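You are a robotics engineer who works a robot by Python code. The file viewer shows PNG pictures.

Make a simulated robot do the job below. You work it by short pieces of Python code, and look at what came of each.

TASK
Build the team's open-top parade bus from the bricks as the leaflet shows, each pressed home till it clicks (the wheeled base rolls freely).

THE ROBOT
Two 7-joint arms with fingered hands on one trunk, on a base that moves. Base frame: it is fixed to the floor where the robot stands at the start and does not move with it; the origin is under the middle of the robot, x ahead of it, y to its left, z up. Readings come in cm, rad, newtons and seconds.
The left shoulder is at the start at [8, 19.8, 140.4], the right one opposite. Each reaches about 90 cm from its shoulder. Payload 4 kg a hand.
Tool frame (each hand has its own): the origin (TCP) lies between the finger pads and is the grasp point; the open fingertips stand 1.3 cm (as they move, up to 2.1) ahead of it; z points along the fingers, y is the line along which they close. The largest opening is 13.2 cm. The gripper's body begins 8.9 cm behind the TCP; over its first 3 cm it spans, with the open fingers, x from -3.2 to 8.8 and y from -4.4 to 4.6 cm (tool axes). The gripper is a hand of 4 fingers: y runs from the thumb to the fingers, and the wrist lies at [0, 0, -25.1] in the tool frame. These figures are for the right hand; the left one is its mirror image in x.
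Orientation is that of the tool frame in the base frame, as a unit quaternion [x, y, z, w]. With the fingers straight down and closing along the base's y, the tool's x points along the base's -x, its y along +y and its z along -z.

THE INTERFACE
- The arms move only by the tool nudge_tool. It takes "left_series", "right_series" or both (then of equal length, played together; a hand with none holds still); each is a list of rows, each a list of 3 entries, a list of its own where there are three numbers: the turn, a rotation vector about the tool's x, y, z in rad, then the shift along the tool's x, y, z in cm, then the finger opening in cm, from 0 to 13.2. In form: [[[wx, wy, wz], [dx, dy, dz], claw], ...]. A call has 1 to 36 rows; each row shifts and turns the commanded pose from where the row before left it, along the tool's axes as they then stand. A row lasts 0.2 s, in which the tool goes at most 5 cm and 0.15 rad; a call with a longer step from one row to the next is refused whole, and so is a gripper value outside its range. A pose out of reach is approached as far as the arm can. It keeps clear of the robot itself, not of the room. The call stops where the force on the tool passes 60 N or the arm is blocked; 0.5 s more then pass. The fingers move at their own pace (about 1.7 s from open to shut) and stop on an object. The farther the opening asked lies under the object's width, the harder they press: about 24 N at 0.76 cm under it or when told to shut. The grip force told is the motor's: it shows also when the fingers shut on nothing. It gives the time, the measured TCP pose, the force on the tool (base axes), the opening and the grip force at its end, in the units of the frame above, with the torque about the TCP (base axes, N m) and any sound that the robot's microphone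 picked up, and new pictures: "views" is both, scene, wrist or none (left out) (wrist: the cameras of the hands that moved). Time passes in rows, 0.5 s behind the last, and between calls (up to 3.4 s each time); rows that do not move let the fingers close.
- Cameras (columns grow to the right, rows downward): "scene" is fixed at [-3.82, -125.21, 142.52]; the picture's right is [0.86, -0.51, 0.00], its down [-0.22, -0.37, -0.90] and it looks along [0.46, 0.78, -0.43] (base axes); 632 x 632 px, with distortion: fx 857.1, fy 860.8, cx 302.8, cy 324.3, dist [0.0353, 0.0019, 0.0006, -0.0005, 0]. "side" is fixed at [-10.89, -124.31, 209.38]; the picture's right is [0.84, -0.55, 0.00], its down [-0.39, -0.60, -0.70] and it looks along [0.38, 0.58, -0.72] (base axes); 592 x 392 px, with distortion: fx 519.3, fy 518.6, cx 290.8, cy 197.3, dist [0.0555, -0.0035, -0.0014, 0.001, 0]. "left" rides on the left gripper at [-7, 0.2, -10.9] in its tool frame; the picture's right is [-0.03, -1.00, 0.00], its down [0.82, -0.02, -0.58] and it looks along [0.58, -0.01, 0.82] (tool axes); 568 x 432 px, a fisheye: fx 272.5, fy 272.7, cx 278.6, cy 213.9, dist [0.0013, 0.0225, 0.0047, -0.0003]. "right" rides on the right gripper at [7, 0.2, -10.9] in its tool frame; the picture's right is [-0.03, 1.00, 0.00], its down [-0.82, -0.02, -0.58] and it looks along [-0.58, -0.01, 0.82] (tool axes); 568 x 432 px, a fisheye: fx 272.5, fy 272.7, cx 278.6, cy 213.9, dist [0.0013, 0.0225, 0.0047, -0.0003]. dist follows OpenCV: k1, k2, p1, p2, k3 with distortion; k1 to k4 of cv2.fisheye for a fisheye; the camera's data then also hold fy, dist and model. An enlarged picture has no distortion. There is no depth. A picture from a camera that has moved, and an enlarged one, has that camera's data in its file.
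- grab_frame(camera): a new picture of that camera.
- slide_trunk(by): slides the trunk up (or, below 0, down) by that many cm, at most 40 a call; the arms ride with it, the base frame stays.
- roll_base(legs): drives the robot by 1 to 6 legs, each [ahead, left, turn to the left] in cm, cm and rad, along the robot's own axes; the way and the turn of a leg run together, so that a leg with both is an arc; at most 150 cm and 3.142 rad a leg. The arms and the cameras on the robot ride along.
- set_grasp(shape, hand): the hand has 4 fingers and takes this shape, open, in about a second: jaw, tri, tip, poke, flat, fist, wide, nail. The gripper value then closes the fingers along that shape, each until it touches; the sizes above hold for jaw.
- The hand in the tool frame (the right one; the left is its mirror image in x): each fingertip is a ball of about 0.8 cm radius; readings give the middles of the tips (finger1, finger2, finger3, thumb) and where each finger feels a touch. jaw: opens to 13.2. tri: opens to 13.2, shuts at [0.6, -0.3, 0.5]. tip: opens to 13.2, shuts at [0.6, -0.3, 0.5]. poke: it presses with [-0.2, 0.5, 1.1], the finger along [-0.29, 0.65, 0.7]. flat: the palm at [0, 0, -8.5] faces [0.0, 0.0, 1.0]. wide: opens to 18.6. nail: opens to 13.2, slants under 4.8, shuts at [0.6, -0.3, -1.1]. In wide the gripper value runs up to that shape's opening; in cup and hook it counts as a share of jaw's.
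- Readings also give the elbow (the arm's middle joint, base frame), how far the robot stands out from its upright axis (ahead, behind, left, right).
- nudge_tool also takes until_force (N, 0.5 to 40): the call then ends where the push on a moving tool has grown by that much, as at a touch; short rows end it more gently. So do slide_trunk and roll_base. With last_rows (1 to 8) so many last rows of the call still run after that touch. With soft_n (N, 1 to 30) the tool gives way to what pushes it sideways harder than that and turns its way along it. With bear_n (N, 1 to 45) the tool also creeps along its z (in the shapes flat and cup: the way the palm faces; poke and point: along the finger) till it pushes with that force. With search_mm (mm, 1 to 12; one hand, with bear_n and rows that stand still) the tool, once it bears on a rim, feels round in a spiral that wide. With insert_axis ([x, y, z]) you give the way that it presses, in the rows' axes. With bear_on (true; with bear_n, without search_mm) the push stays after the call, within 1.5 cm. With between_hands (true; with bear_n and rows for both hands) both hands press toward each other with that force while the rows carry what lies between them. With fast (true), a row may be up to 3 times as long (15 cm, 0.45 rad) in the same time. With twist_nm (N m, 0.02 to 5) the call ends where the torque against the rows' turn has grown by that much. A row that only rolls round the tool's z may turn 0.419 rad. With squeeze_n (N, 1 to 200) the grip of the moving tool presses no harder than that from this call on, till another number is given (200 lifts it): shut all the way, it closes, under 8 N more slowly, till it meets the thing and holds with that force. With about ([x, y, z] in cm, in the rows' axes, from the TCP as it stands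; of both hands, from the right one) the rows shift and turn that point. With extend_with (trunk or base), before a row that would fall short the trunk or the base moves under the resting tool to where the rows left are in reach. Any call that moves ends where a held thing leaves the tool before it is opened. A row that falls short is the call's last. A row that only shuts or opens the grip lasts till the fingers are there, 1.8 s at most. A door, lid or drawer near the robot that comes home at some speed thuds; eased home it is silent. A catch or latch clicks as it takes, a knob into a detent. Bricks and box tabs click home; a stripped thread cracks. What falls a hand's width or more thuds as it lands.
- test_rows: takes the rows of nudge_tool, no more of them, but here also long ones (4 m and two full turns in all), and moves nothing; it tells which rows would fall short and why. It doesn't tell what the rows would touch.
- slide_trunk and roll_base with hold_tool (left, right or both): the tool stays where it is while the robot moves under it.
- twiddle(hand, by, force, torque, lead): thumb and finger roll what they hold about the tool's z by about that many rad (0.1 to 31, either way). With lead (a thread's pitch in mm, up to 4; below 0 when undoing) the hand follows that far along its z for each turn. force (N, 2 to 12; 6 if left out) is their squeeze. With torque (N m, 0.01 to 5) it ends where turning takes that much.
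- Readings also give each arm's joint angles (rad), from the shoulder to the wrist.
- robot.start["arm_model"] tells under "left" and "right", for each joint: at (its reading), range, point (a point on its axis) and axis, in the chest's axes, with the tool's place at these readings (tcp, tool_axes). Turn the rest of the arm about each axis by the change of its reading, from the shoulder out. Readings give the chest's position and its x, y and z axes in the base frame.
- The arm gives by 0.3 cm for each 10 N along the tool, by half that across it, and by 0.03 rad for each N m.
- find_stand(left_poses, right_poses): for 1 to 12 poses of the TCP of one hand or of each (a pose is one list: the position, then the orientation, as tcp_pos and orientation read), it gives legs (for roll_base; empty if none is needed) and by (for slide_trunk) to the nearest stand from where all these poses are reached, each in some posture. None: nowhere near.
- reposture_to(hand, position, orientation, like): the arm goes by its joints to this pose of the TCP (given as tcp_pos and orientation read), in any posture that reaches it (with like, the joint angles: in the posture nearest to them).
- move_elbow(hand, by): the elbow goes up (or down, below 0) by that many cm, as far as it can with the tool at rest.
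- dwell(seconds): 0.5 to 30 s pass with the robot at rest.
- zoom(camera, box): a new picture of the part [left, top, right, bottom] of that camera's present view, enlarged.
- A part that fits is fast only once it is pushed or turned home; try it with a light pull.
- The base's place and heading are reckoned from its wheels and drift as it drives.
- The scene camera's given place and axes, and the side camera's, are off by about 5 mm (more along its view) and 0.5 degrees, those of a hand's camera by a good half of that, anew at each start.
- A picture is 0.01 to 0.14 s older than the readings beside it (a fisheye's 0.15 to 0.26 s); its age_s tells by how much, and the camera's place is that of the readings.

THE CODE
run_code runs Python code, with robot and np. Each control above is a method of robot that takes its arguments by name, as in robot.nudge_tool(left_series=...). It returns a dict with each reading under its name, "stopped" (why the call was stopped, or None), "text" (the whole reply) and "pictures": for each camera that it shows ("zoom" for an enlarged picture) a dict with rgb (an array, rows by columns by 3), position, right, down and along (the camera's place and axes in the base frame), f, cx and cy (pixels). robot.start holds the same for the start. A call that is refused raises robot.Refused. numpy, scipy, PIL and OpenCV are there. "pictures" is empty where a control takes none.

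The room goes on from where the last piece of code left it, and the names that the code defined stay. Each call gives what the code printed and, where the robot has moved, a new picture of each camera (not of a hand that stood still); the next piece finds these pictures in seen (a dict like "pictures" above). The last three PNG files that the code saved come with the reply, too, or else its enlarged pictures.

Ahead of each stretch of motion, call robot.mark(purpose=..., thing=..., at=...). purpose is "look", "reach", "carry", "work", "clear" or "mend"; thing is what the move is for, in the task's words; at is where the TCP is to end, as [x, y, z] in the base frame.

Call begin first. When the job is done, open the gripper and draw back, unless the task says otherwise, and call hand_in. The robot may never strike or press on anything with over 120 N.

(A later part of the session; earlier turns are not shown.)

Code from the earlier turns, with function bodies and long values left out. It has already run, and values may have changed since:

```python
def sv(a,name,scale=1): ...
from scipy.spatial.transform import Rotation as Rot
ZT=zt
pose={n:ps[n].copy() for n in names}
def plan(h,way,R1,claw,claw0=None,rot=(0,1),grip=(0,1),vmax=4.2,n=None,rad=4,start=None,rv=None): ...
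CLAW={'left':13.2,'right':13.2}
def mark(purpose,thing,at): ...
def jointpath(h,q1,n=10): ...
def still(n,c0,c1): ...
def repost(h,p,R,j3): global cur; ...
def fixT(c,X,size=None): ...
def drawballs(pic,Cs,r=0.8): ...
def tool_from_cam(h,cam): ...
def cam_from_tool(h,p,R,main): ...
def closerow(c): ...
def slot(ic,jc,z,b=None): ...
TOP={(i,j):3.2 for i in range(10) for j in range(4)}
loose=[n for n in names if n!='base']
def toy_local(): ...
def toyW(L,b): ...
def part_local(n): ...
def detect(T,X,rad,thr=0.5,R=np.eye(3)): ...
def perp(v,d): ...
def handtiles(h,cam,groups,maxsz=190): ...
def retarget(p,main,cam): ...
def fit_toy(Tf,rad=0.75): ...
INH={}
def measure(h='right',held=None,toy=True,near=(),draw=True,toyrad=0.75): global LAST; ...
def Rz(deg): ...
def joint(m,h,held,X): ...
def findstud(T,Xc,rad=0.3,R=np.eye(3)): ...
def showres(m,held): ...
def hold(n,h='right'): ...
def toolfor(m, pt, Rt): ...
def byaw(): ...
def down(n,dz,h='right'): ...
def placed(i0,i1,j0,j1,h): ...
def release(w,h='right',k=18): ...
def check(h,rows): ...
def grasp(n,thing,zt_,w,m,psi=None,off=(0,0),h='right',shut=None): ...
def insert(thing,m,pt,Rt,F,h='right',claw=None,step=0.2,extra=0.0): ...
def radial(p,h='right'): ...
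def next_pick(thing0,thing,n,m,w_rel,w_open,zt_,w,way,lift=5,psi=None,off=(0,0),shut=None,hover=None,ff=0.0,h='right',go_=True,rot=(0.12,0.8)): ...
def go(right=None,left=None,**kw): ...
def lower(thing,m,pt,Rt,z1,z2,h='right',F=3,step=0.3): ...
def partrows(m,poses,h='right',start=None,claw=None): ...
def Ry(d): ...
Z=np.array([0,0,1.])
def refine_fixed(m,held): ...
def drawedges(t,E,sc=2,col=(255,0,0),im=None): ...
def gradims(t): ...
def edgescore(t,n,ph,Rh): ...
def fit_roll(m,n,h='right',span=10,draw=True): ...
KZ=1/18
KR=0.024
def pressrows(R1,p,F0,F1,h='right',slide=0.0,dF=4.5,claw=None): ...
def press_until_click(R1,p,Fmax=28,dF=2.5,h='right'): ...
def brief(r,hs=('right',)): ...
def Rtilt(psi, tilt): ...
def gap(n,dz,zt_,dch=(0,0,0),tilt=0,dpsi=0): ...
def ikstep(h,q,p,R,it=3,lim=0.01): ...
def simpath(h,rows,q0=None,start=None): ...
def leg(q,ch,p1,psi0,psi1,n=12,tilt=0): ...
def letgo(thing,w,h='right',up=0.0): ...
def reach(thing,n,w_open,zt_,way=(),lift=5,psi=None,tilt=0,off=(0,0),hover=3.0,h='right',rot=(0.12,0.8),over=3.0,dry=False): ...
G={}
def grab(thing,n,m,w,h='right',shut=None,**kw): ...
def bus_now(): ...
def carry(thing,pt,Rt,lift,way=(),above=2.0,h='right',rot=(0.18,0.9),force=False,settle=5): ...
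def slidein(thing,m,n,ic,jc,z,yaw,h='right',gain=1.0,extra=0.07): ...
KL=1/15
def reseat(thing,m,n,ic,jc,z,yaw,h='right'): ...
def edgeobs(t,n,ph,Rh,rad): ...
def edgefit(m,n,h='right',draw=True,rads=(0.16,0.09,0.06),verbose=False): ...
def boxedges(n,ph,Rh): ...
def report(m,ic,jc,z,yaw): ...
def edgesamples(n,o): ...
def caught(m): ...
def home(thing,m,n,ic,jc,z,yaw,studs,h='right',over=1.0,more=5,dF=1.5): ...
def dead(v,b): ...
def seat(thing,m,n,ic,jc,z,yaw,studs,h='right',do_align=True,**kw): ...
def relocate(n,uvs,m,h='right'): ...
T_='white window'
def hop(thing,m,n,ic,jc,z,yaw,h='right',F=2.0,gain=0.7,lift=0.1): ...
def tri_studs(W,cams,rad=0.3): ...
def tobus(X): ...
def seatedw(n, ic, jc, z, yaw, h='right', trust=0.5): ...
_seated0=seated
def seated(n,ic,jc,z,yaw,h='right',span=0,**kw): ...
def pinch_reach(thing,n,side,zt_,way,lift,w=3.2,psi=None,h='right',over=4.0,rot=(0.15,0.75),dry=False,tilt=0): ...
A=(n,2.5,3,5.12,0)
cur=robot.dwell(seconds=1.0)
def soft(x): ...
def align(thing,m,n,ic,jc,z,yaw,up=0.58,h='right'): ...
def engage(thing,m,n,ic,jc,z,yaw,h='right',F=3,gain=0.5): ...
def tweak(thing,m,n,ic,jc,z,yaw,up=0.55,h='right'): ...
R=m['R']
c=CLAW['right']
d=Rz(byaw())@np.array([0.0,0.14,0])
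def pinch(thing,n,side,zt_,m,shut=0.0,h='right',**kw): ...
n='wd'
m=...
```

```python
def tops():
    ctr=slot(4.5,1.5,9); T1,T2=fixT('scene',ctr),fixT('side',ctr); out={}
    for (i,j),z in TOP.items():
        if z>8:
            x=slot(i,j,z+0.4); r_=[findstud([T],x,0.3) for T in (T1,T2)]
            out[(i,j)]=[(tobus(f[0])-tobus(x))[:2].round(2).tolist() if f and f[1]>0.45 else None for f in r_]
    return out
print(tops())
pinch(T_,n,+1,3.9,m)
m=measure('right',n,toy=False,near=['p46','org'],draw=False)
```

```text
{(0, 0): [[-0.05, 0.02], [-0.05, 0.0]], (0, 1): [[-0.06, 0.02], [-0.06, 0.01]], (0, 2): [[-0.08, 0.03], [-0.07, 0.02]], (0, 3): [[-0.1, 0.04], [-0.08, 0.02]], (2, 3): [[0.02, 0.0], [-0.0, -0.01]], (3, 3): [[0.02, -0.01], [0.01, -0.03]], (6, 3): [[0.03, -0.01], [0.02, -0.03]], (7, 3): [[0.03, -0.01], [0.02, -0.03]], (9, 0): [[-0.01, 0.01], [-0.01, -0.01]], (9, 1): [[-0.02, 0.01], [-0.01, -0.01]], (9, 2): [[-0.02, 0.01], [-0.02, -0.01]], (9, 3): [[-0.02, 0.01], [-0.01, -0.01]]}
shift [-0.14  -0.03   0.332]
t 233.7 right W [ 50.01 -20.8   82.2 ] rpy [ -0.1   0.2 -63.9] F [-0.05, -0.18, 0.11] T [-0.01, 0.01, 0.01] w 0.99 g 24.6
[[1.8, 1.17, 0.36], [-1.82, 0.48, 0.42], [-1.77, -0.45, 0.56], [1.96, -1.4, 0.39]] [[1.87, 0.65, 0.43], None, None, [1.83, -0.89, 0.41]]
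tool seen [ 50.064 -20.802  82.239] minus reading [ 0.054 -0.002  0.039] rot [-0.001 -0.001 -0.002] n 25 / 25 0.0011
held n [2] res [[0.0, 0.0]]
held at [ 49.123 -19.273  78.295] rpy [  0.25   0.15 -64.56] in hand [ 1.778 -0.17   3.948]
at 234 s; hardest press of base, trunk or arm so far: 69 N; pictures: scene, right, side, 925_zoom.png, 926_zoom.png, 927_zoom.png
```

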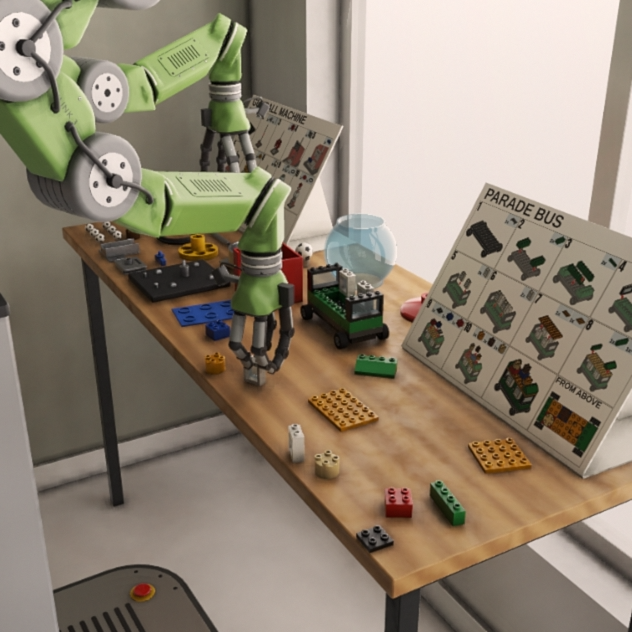

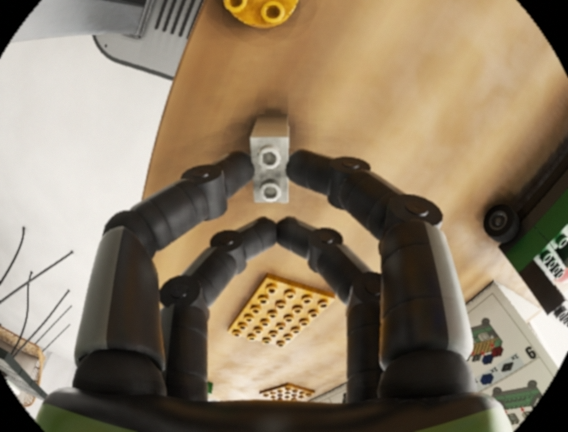

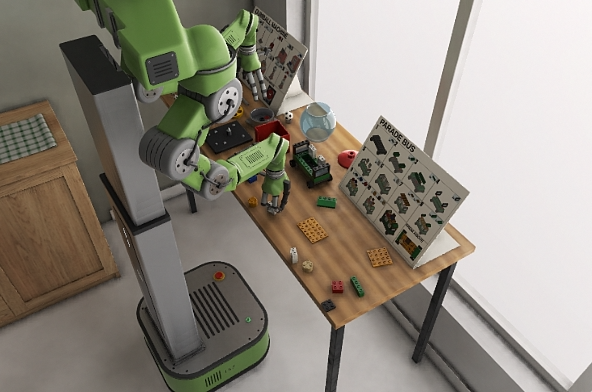

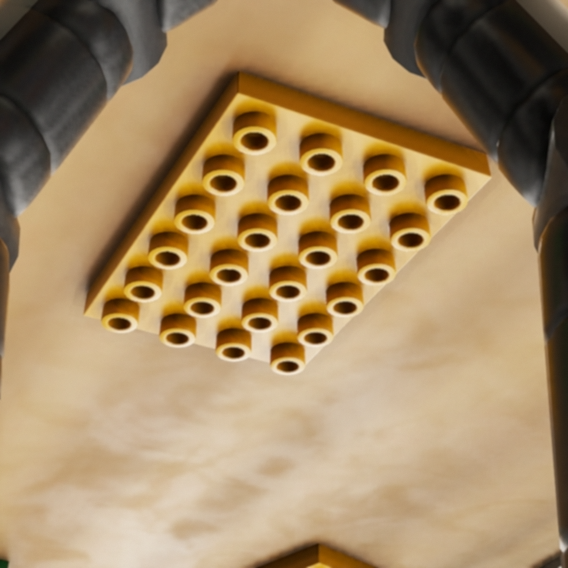

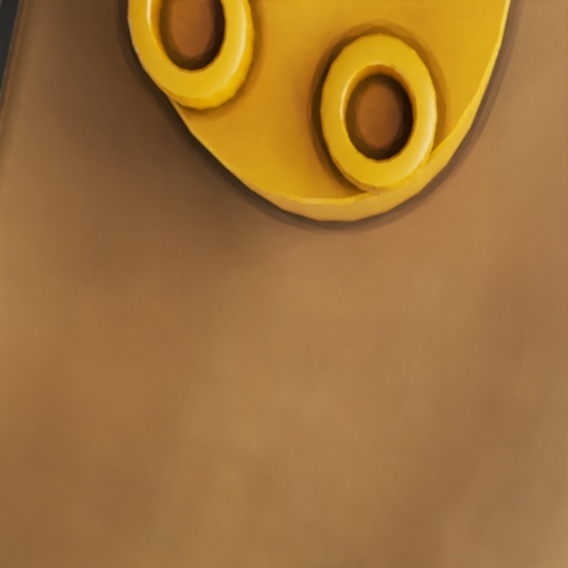

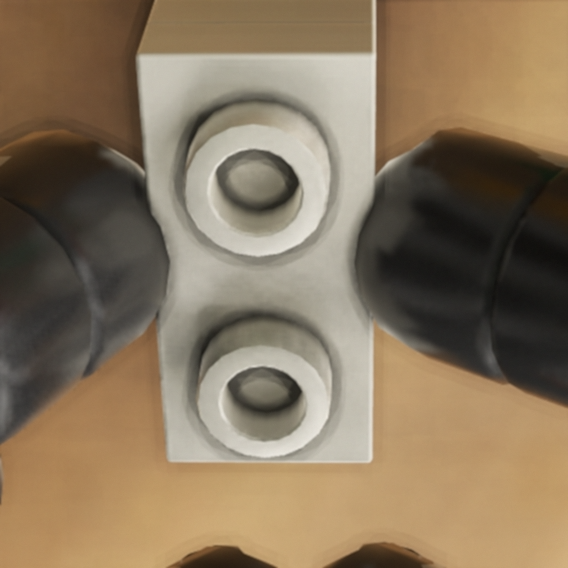

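```python
A=(n,2.5,0,5.12,0)
if carry(T_,slot(2.5,0,5.12+1.0),Rz(byaw()),10.0,above=4.0,rot=(0.2,0.75),settle=8):
    print(cur['right_fingertips'],cur.get('right_touch'))
    m=seated(*A)
```

```text
19 rows; column gap 7.0 joint margin 0.01 2 every row is in reach
t 237.6 right W [69.51 -8.59 88.58] rpy [ -0.2   0.2 -93.8] F [0.06, 0.16, -0.36] T [-0.01, -0.04, -0.01] w 1.02 g 24.3
[[1.85, 1.11, 0.22], [-1.81, 0.48, 0.4], [-1.77, -0.45, 0.56], [1.96, -1.4, 0.39]] [[1.89, 0.68, 0.25], None, None, [1.95, -0.88, 0.41]]
bus [ 71.467 -10.259] -94.63 moved [ 0.002 -0.005] [19, 18] 0.014
tool seen [69.516 -8.657 88.54 ] minus reading [ 0.006 -0.067 -0.04 ] rot [-0.002 -0.001  0.   ] n 17 / 21 0.0097
held n [2, 1] res [[0.0, 0.002], [0.019]]
held at [69.483 -6.861 84.625] rpy [  0.17   0.26 -94.98] in hand [ 1.785 -0.145  3.917]
edge fit turn [ 1.13 -0.21  0.03] lag [ 0.002 -0.004 -0.072]
top studs [[nan, nan, nan], [4.792, 0.129, 10.601]]
ERROR from seat (along, across, up) [-0.015  0.189  1.243] roll pitch yaw [ 0.75  0.1  -0.33]
at 238 s; hardest press of base, trunk or arm so far: 69 N; pictures: scene, right, side, e.png
```

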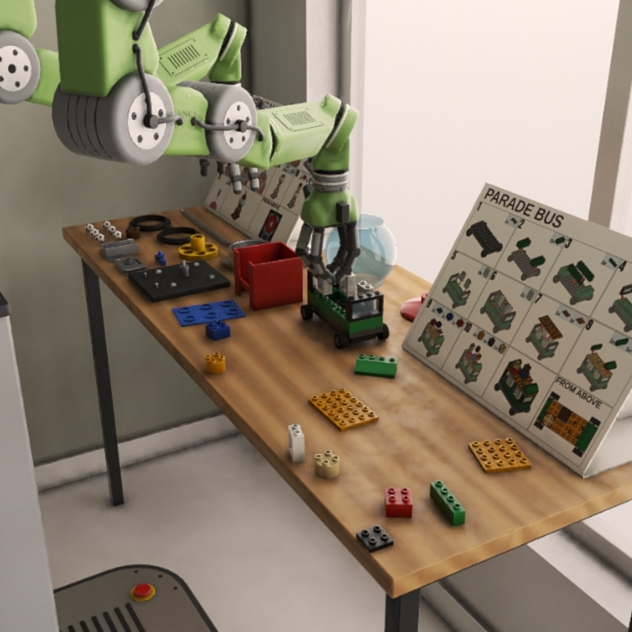

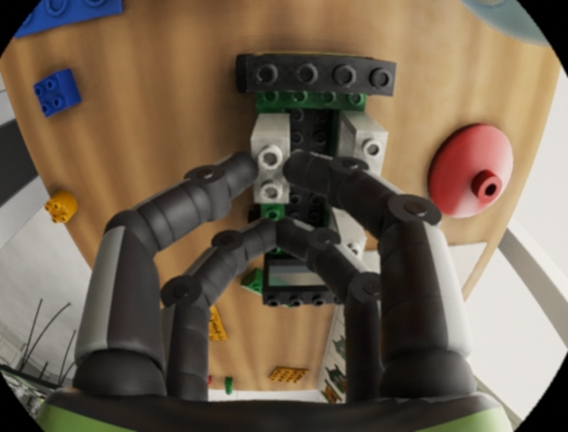

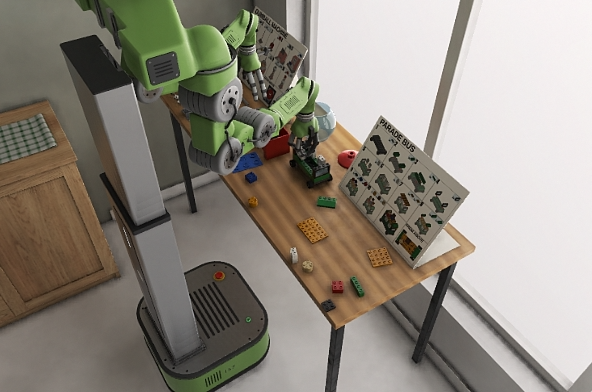

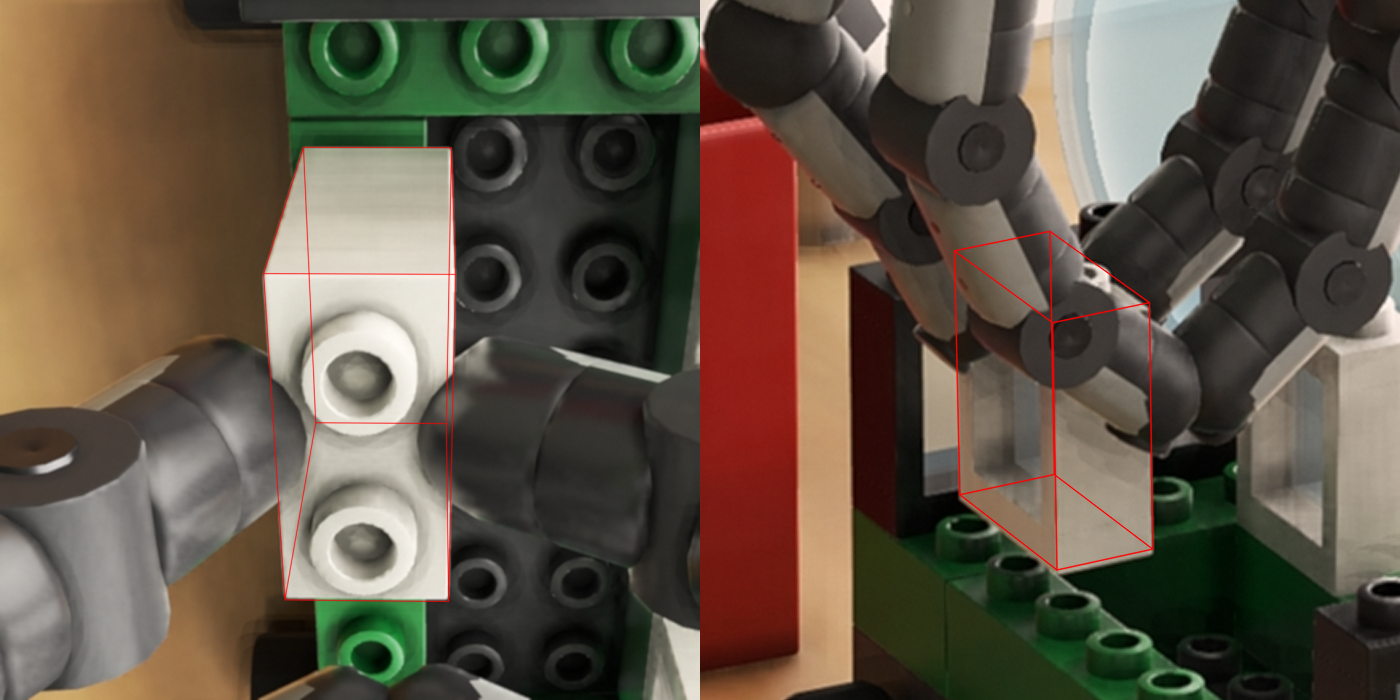

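```python
def seated(n,ic,jc,z,yaw,h='right',span=0,**kw):
    return seatedw(n,ic,jc,z,yaw,h,trust=0.85) if n in('wa','wb','wc','wd') else _seated0(n,ic,jc,z,yaw,h,span,**kw)
m=seated(*A)
KR=0.014
m=seat(T_,m,*A,2,over=1.5,more=4)
```

```text
bus [ 71.467 -10.259] -94.62 moved [-0.001  0.   ] [18, 18] 0.0144
tool seen [69.516 -8.656 88.54 ] minus reading [ 0.006 -0.066 -0.04 ] rot [-0.002 -0.001  0.   ] n 17 / 21 0.0087
held n [2, 1] res [[0.0, 0.002], [0.021]]
held at [69.526 -6.876 84.626] rpy [  0.76   0.14 -94.98] in hand [ 1.772 -0.1    3.916]
edge fit turn [ 0.5  -0.04  0.03] lag [ 0.004 -0.005 -0.065]
top studs [[nan, nan, nan], [4.795, 0.131, 10.603]]
ERROR from seat (along, across, up) [-0.012  0.223  1.245] roll pitch yaw [ 1.18  0.1  -0.33]
t 239.1 right W [69.34 -8.74 88.  ] rpy [ -1.2  -0.1 -93.8] F [-0.01, -0.1, 0.08] T [-0.02, -0.02, 0.0] w 1.02 g 23.9
bus [ 71.465 -10.259] -94.62 moved [-0.001  0.   ] [16, 16] 0.0133
tool seen [69.291 -8.721 88.02 ] minus reading [-0.049  0.019  0.02 ] rot [-0.    -0.002  0.001] n 16 / 20 0.0099
held n [2, 1] res [[0.0, 0.0], [0.002]]
held at [69.263 -6.957 84.103] rpy [  0.17  -0.13 -94.86] in hand [ 1.768 -0.068  3.915]
edge fit turn [ 0.19 -0.   -0.15] lag [ 0.004 -0.03  -0.072]
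top studs [[nan, nan, nan], [4.876, -0.078, 10.085]]
ERROR from seat (along, across, up) [ 0.086 -0.047  0.724] roll pitch yaw [ 0.34 -0.13 -0.39]
asked [-0.156  0.004 -0.466] [-0.933  0.     0.   ] got [-0.279 -0.076 -0.522]
t 240.4 right W [69.38 -8.71 87.9 ] rpy [ -1.2  -0.1 -93.8] F [0.31, -0.27, -0.28] T [-0.03, 0.0, -0.02] w 1.02 g 24.1
bus [ 71.465 -10.258] -94.6 moved [-0.     0.001] [17, 18] 0.014
tool seen [69.354 -8.728 87.939] minus reading [-0.026 -0.018  0.039] rot [-0.    -0.001  0.001] n 16 / 20 0.0087
held n [2, 1] res [[0.0, 0.002], [0.026]]
held at [69.336 -6.986 84.014] rpy [  0.31  -0.29 -94.45] in hand [ 1.745 -0.054  3.923]
edge fit turn [ 0.2  -0.12  0.7 ] lag [ 0.001 -0.073 -0.075]
top studs [[nan, nan, nan], [4.89, -0.004, 9.999]]
ERROR from seat (along, across, up) [0.098 0.019 0.637] roll pitch yaw [ 0.48 -0.12  0.85]
asked [ 0.038  0.057 -0.061] got [ 0.064 -0.017 -0.086]
t 241.7 right W [69.21 -8.65 87.88] rpy [ -1.2  -0.1 -93.8] F [-0.16, 0.28, 0.01] T [0.02, 0.03, 0.01] w 1.02 g 23.9
bus [ 71.466 -10.258] -94.63 moved [ 0.001 -0.   ] [16, 18] 0.0138
tool seen [69.345 -8.644 87.933] minus reading [0.135 0.006 0.053] rot [ 0.    -0.002  0.001] n 16 / 20 0.0087
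held n [2, 1] res [[0.0, 0.002], [0.015]]
held at [69.345 -6.944 84.031] rpy [  0.51  -0.55 -92.74] in hand [ 1.704 -0.036  3.9  ]
edge fit turn [-0.06 -0.35 -0.09] lag [ 0.002 -0.004 -0.066]
top studs [[nan, nan, nan], [4.83, 0.005, 10.019]]
ERROR from seat (along, across, up) [0.038 0.014 0.657] roll pitch yaw [ 0.46 -0.12  1.8 ]
asked [0.006 0.069 0.   ] got [0.002 0.061 0.02 ]
t 243.0 right W [69.29 -8.55 87.63] rpy [ -1.2   0.  -93.8] F [0.16, -0.31, 1.82] T [0.07, -0.04, -0.02] w 1.02 g 23.6
bus [ 71.459 -10.354] -94.62 moved [-0.007 -0.096] [16, 17] 0.0119
tool seen [69.345 -8.545 87.624] minus reading [ 0.055  0.005 -0.006] rot [-0.001 -0.002  0.   ] n 21 / 21 0.0097
held n [2, 1] res [[0.001, 0.002], [0.015]]
held at [69.335 -6.954 83.759] rpy [  0.51  -2.22 -93.16] in hand [ 1.586 -0.041  3.867]
edge fit turn [ 0.28 -0.41 -0.06] lag [ 0.003 -0.004 -0.085]
top studs [[nan, nan, nan], [4.619, -0.013, 9.764]]
ERROR from seat (along, across, up) [-0.182  0.022  0.405] roll pitch yaw [0.74 0.   1.43]
NOT CAUGHT
at 243 s; hardest press of base, trunk or arm so far: 69 N; pictures: scene, right, side, e.png
```

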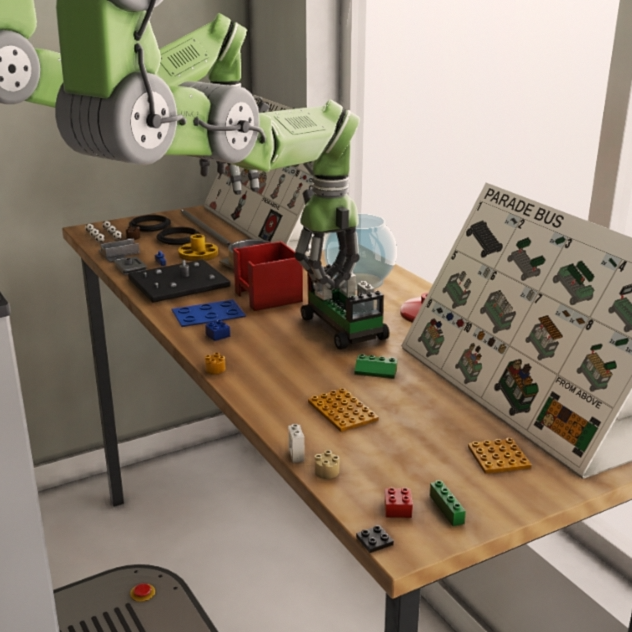

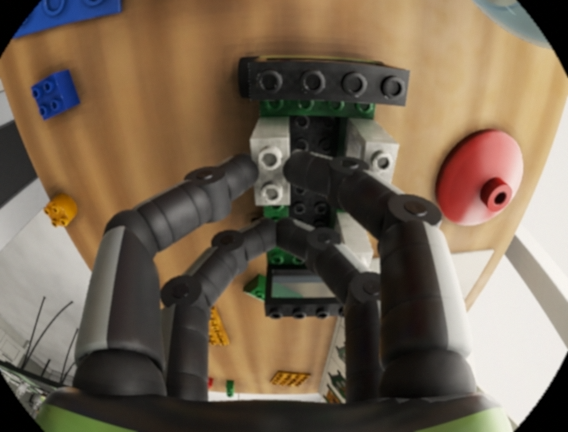

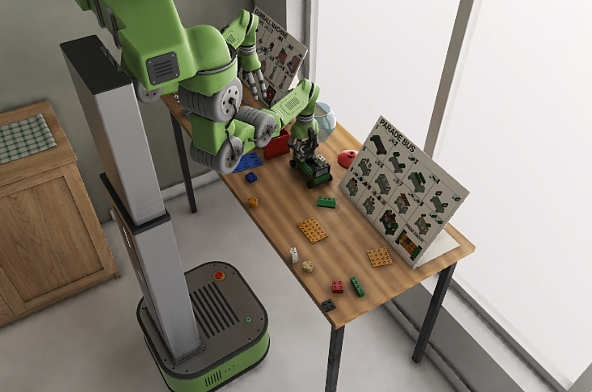

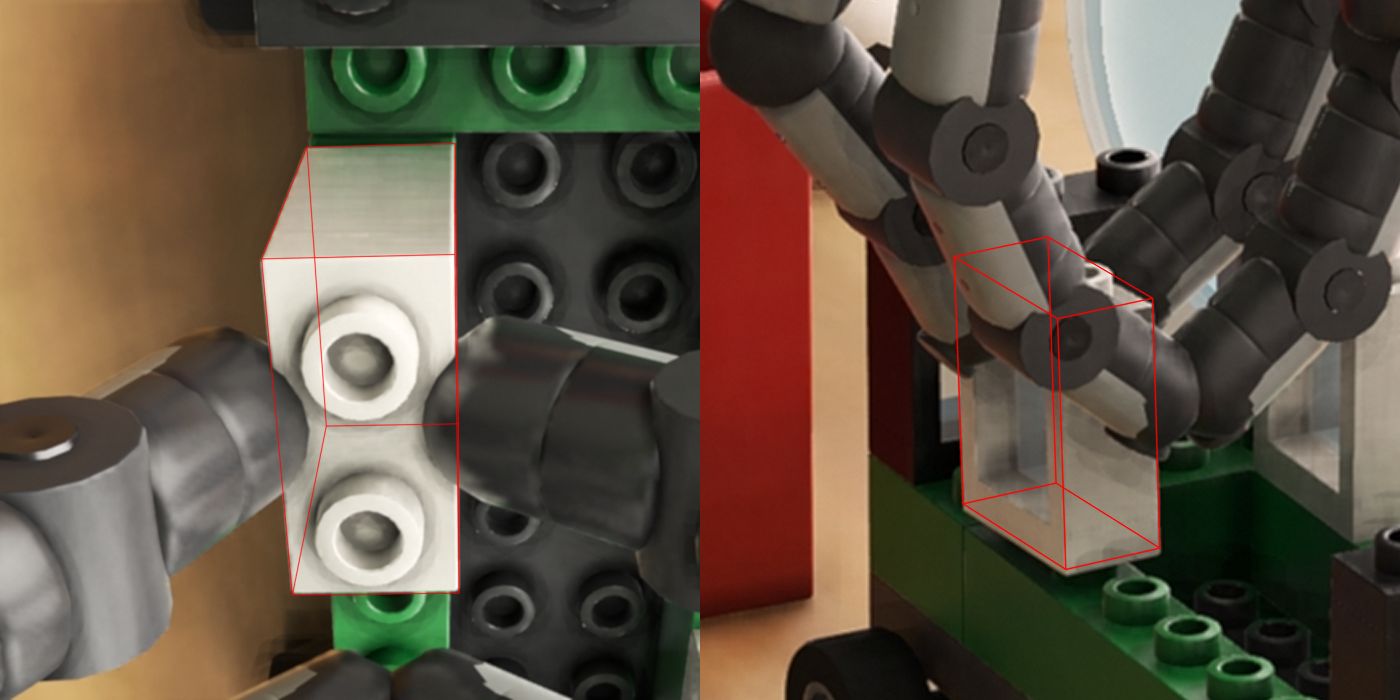

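```python
def seatedf(n,ic,jc,z,yaw,h='right',its=2):
    m=measure(h,n,draw=False)
    for k in range(its): m=edgefit(m,n,h,verbose=(k==its-1))
    Lh=part_local(n); old=Lh@m['Rh'].T+m['ph']; S=tri_studs(old,[(m['T'],3),([m['Tf'][0]],1),([m['Tf'][1]],0.5)]); ok=~np.isnan(S[:,0])
    if ok.any(): d=(S-old)[ok].mean(0); m['ph']=m['ph']+d; m['p']=m['p']+d; print('tri shift',d)
    m['top']=tobus(Lh@m['Rh'].T+m['ph']).mean(0); print('top',m['top']); return report(m,ic,jc,z,yaw)
m=seatedf(*A); print(cur['right_fingertips'],cur.get('right_touch'))
sv(fixT('scene',m['ph']+[0,0,1],60)['rgb'],'a.png',1.5)
```

```text
bus [ 71.458 -10.355] -94.62 moved [-0.001 -0.001] [16, 16] 0.0124
tool seen [69.342 -8.549 87.632] minus reading [0.052 0.001 0.002] rot [ 0.    -0.002  0.   ] n 20 / 20 0.0101
held n [2, 1] res [[0.001, 0.002], [0.018]]
held at [69.353 -6.958 83.765] rpy [  0.78  -2.18 -93.14] in hand [ 1.584 -0.021  3.869]
edge fit turn [-0.01 -0.39 -0.06] lag [ 0.005 -0.005 -0.076]
{2: (17, -0.009), 4: (16, 0.006), 5: (12, -0.003), 6: (12, -0.003), 8: (12, 0.003), 9: (32, -0.003), 10: (32, 0.003)}
{1: (26, -0.001), 2: (3, 0.001), 4: (13, 0.004), 7: (12, -0.002), 8: (5, 0.012), 9: (19, -0.0), 11: (24, 0.0), 12: (19, -0.006)}
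edge fit turn [-0.02 -0.   -0.  ] lag [ 0.006 -0.005 -0.077]
tri shift [-0.006 -0.028 -0.059]
top [ 3.824 -0.034  9.734]
ERROR from seat (along, across, up) [0.014 0.027 0.379] roll pitch yaw [ 0.76 -2.58  1.4 ]
[[1.85, 1.11, 0.22], [-1.81, 0.48, 0.4], [-1.77, -0.45, 0.56], [1.79, -1.38, 0.37]] [[1.85, 0.69, 0.3], None, None, [1.84, -0.83, 0.36]]
at 243 s; hardest press of base, trunk or arm so far: 69 N; pictures: e.png, a.png
```

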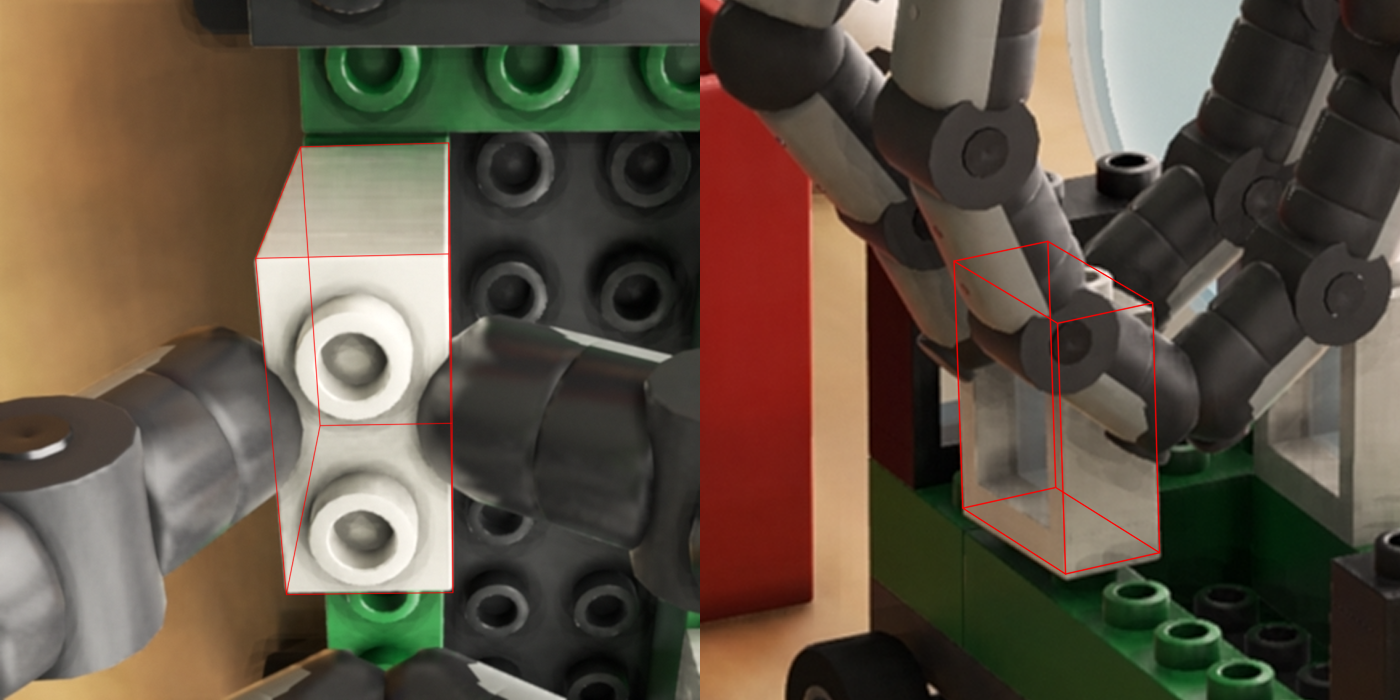

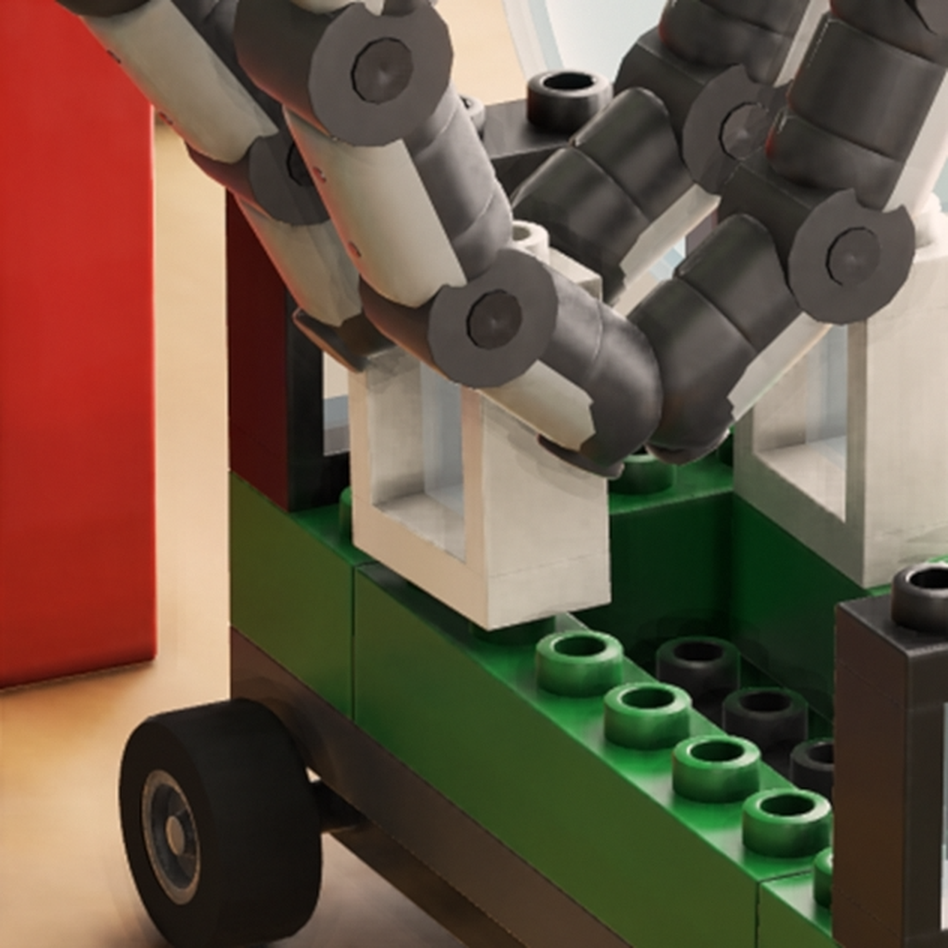

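```python
def seated(n,ic,jc,z,yaw,h='right',span=0,**kw):
    return seatedf(n,ic,jc,z,yaw,h,its=1) if n in('wa','wb','wc','wd') else _seated0(n,ic,jc,z,yaw,h,span,**kw)
R=m['R']; c=CLAW['right']
Rt=m['Rh']@Rot.from_euler('xyz',[-0.5,2.3,-1.15],degrees=True).as_matrix(); pt=m['ph']+Rz(byaw())@np.array([0,-0.015,0.2])
p1,R1=toolfor(m,pt,Rt)
rows=[[[0,0,0],(R.T@(0.2*Z)).tolist(),c]]+plan('right',[p1],R1,c,start=(m['p']+0.2*Z,R),n=3,rad=0.1)+hold(5)
mark('work',T_,p1); go(right=rows); m=seated(*A)
```

```text
t 245.0 right W [69.35 -8.67 87.73] rpy [ -1.6   2.1 -94.9] F [0.1, 0.26, -0.16] T [0.01, -0.03, 0.03] w 1.02 g 24.2
bus [ 71.451 -10.179] -94.44 moved [-0.007  0.176] [16, 16] 0.0133
tool seen [69.339 -8.701 87.67 ] minus reading [-0.011 -0.031 -0.06 ] rot [ 0.    -0.001  0.001] n 20 / 21 0.0107
held n [2, 1] res [[0.001, 0.001], [0.013]]
held at [69.368 -6.81  83.826] rpy [  0.28   1.65 -96.05] in hand [ 1.741 -0.023  3.914]
{2: (17, -0.009), 4: (18, 0.003), 5: (11, 0.001), 6: (12, -0.005), 8: (12, 0.0), 9: (32, -0.003), 10: (32, 0.001)}
{1: (26, -0.005), 2: (5, 0.003), 4: (22, 0.003), 7: (12, -0.0), 8: (6, 0.01), 9: (19, -0.009), 11: (25, -0.0), 12: (21, -0.006)}
edge fit turn [-0.48  0.28 -0.02] lag [ 0.016 -0.006 -0.071]
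tri shift [-0.007 -0.025 -0.055]
top [4.123 0.038 9.807]
ERROR from seat (along, across, up) [-0.02   0.026  0.45 ] roll pitch yaw [-0.21  1.93 -1.64]
at 245 s; hardest press of base, trunk or arm so far: 69 N; pictures: scene, side, e.png
```

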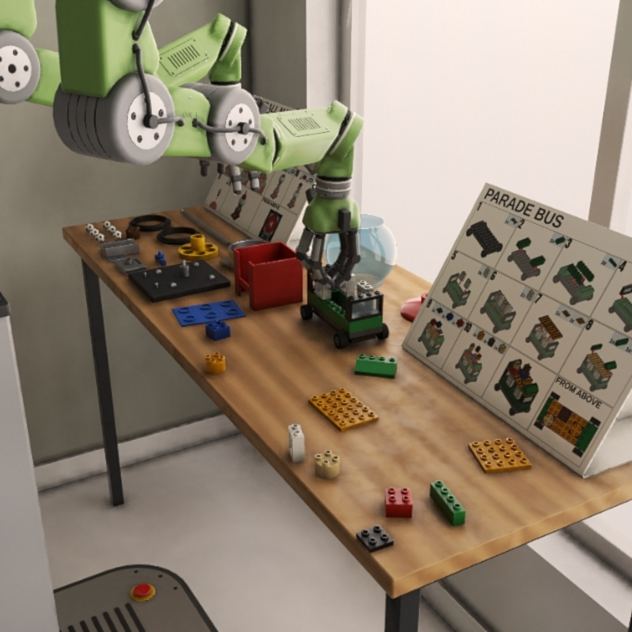

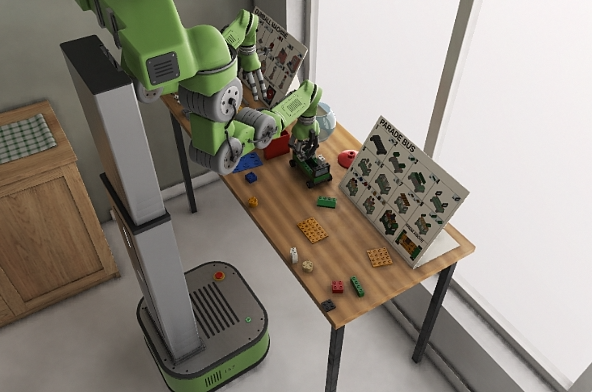

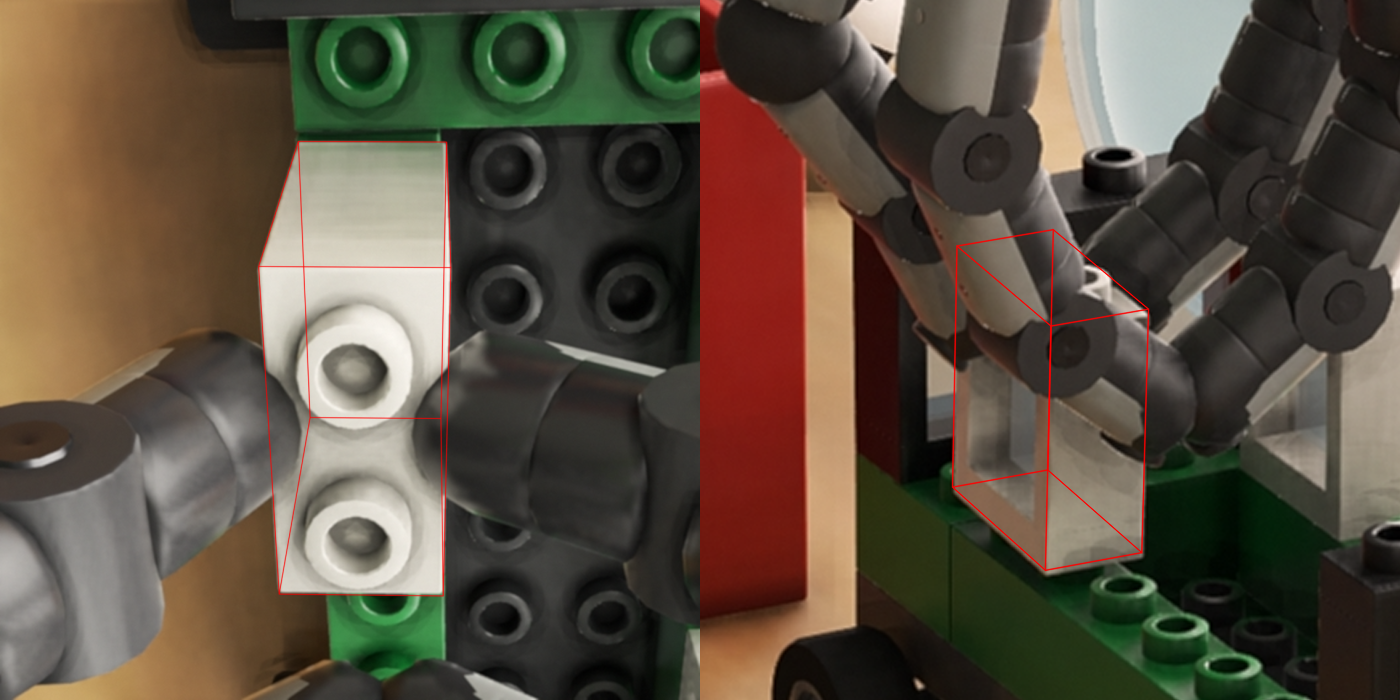

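```python
R=m['R']
Rt=m['Rh']@Rot.from_euler('xyz',[0,-1.65,1.0],degrees=True).as_matrix(); pt=m['ph']+Rz(byaw())@np.array([0,-0.01,0.04])
p1,R1=toolfor(m,pt,Rt)
rows=plan('right',[p1],R1,c,start=(m['p'],R),n=4,rad=0.1)+hold(5)
mark('work',T_,p1); go(right=rows); m=seated(*A); print(cur['right_fingertips'])
```

```text
t 246.9 right W [69.3  -8.63 87.68] rpy [ -1.6   0.5 -94.3] F [0.24, 0.27, 0.26] T [0.02, 0.02, 0.01] w 1.02 g 23.8
bus [ 71.453 -10.165] -94.46 moved [0.002 0.014] [16, 16] 0.0129
tool seen [69.335 -8.659 87.717] minus reading [ 0.035 -0.029  0.037] rot [-0.001 -0.003  0.   ] n 18 / 20 0.0076
held n [2, 1] res [[0.0, 0.0], [0.003]]
held at [69.318 -6.839 83.83 ] rpy [ -0.01   0.49 -95.54] in hand [ 1.782 -0.058  3.905]
{2: (19, -0.009), 4: (18, 0.003), 5: (12, -0.0), 6: (12, -0.003), 8: (12, 0.003), 9: (32, -0.003), 10: (32, 0.003)}
{1: (26, -0.003), 2: (4, 0.009), 4: (15, 0.0), 7: (12, -0.001), 8: (2, 0.011), 9: (18, 0.002), 11: (24, -0.007), 12: (23, -0.001)}
edge fit turn [0.06 0.02 0.05] lag [ 0.004 -0.005 -0.045]
tri shift [-0.004 -0.019 -0.039]
top [4.085 0.011 9.811]
ERROR from seat (along, across, up) [0.048 0.016 0.451] roll pitch yaw [ 0.05  0.51 -1.04]
[[1.85, 1.11, 0.22], [-1.81, 0.48, 0.4], [-1.77, -0.45, 0.56], [1.9, -1.45, 0.32]]
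at 247 s; hardest press of base, trunk or arm so far: 69 N; pictures: scene, side, e.png
```

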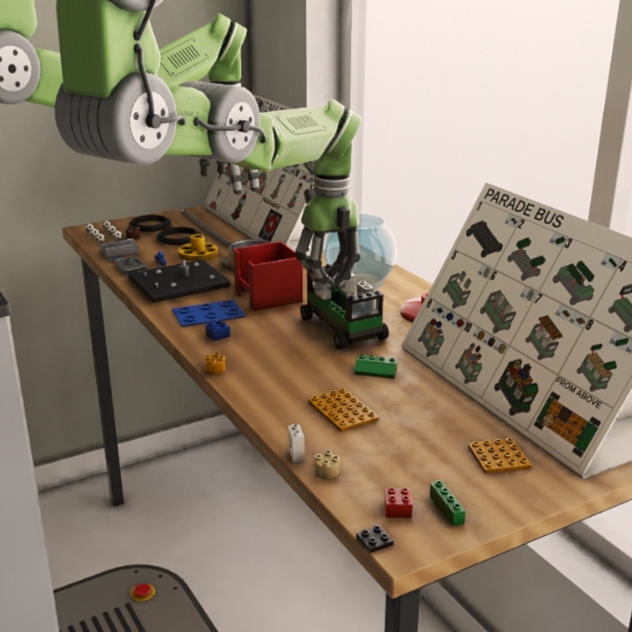

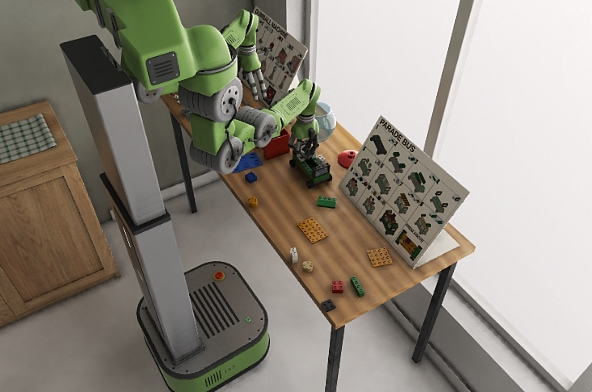

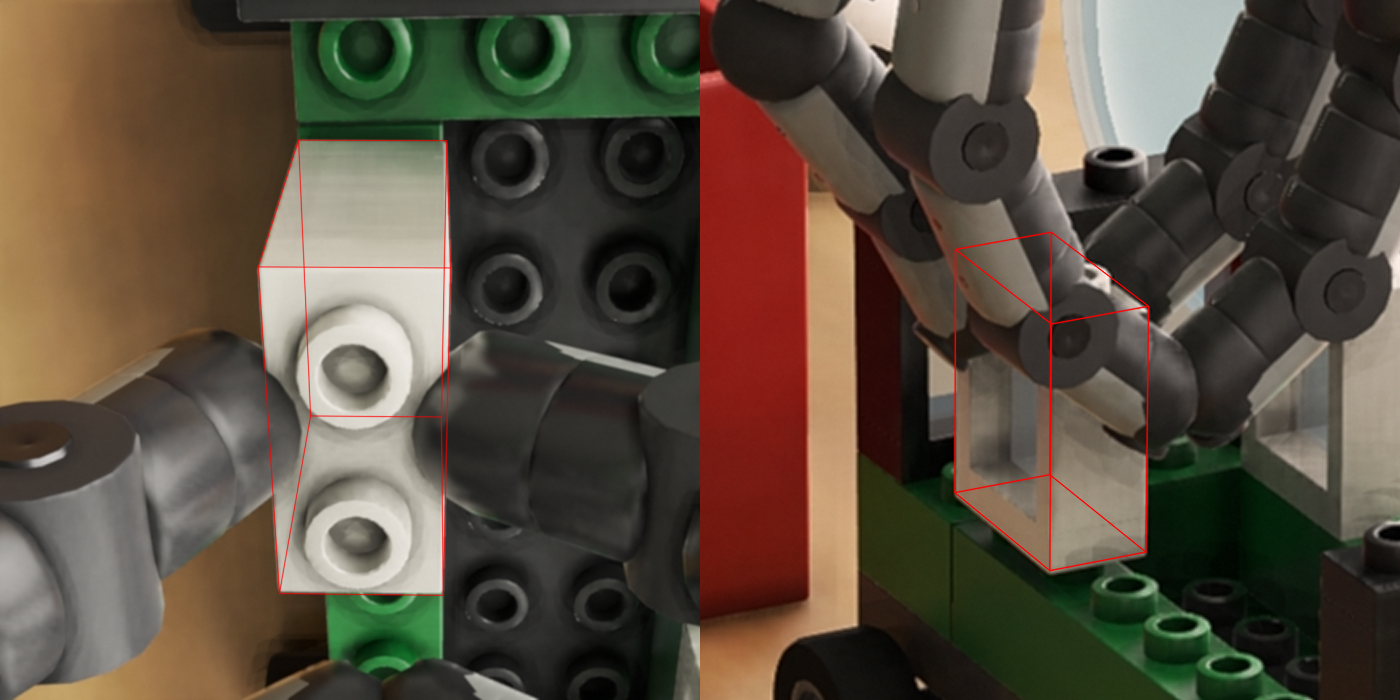

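```python
m=engage(T_,m,*A,F=2,gain=0.4)
if m['caught']: m=home(T_,m,*A,2,over=1.5,more=4)
print(cur['right_fingertips'],cur.get('right_touch'))
```

```text
t 248.2 right W [69.27 -8.53 87.55] rpy [ -1.6   0.7 -94.3] F [0.43, 0.12, 2.36] T [0.03, 0.01, 0.01] w 1.02 g 24.3
bus [ 71.453 -10.148] -94.43 moved [-0.     0.017] [16, 17] 0.0132
tool seen [69.309 -8.536 87.571] minus reading [ 0.039 -0.006  0.021] rot [-0.002 -0.004  0.001] n 17 / 21 0.0099
held n [2, 1] res [[0.0, 0.001], [0.004]]
held at [69.293 -6.764 83.714] rpy [  0.12  -0.25 -94.9 ] in hand [ 1.728 -0.055  3.876]
{2: (16, -0.01), 4: (17, 0.003), 5: (12, -0.002), 6: (12, 0.0), 8: (12, -0.0), 9: (32, -0.003), 10: (32, 0.003)}
{1: (26, -0.0), 2: (2, 0.004), 4: (16, 0.004), 7: (12, 0.001), 8: (4, -0.012), 9: (19, 0.0), 11: (15, 0.016), 12: (19, -0.008)}
edge fit turn [ 0.33 -0.2  -0.05] lag [ 0.004 -0.005 -0.057]
tri shift [-0.003 -0.023 -0.048]
top [ 3.975 -0.021  9.693]
ERROR from seat (along, across, up) [0.009 0.012 0.333] roll pitch yaw [ 0.45 -0.46 -0.53]
CAUGHT
t 249.7 right W [69.28 -8.5  87.16] rpy [ -1.4   0.8 -94.3] F [-0.46, 0.0, 6.98] T [0.13, 0.03, 0.0] w 1.02 g 24.2
  > heard: click
bus [ 71.455 -10.144] -94.44 moved [0.002 0.004] [16, 16] 0.0127
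tool seen [69.339 -8.561 87.179] minus reading [ 0.059 -0.061  0.019] rot [-0.001 -0.003  0.   ] n 19 / 22 0.0082
held n [2, 1] res [[0.0, 0.001], [0.009]]
held at [69.371 -6.79  83.384] rpy [  0.53  -0.12 -94.87] in hand [ 1.714 -0.017  3.821]
{2: (19, -0.009), 4: (16, 0.003), 5: (12, -0.003), 6: (12, -0.0), 8: (12, 0.003), 9: (32, -0.003), 10: (32, 0.003)}
{1: (26, 0.0), 2: (4, -0.008), 4: (20, 0.001), 7: (9, 0.005), 8: (6, -0.005), 9: (18, -0.003), 11: (22, 0.005), 12: (20, -0.007)}
edge fit turn [-0.74  0.06 -0.04] lag [ 0.004 -0.006 -0.033]
tri shift [-0.001 -0.018 -0.036]
top [4.009 0.024 9.365]
ERROR from seat (along, across, up) [0.013 0.008 0.005] roll pitch yaw [-0.21 -0.06 -0.47]
CLICK
[[1.85, 1.11, 0.22], [-1.81, 0.48, 0.4], [-1.77, -0.45, 0.56], [1.9, -1.45, 0.32]] [[1.79, 0.72, 0.31], None, None, [1.85, -0.93, 0.41]]
at 250 s; hardest press of base, trunk or arm so far: 69 N; pictures: scene, right, side, e.png
```

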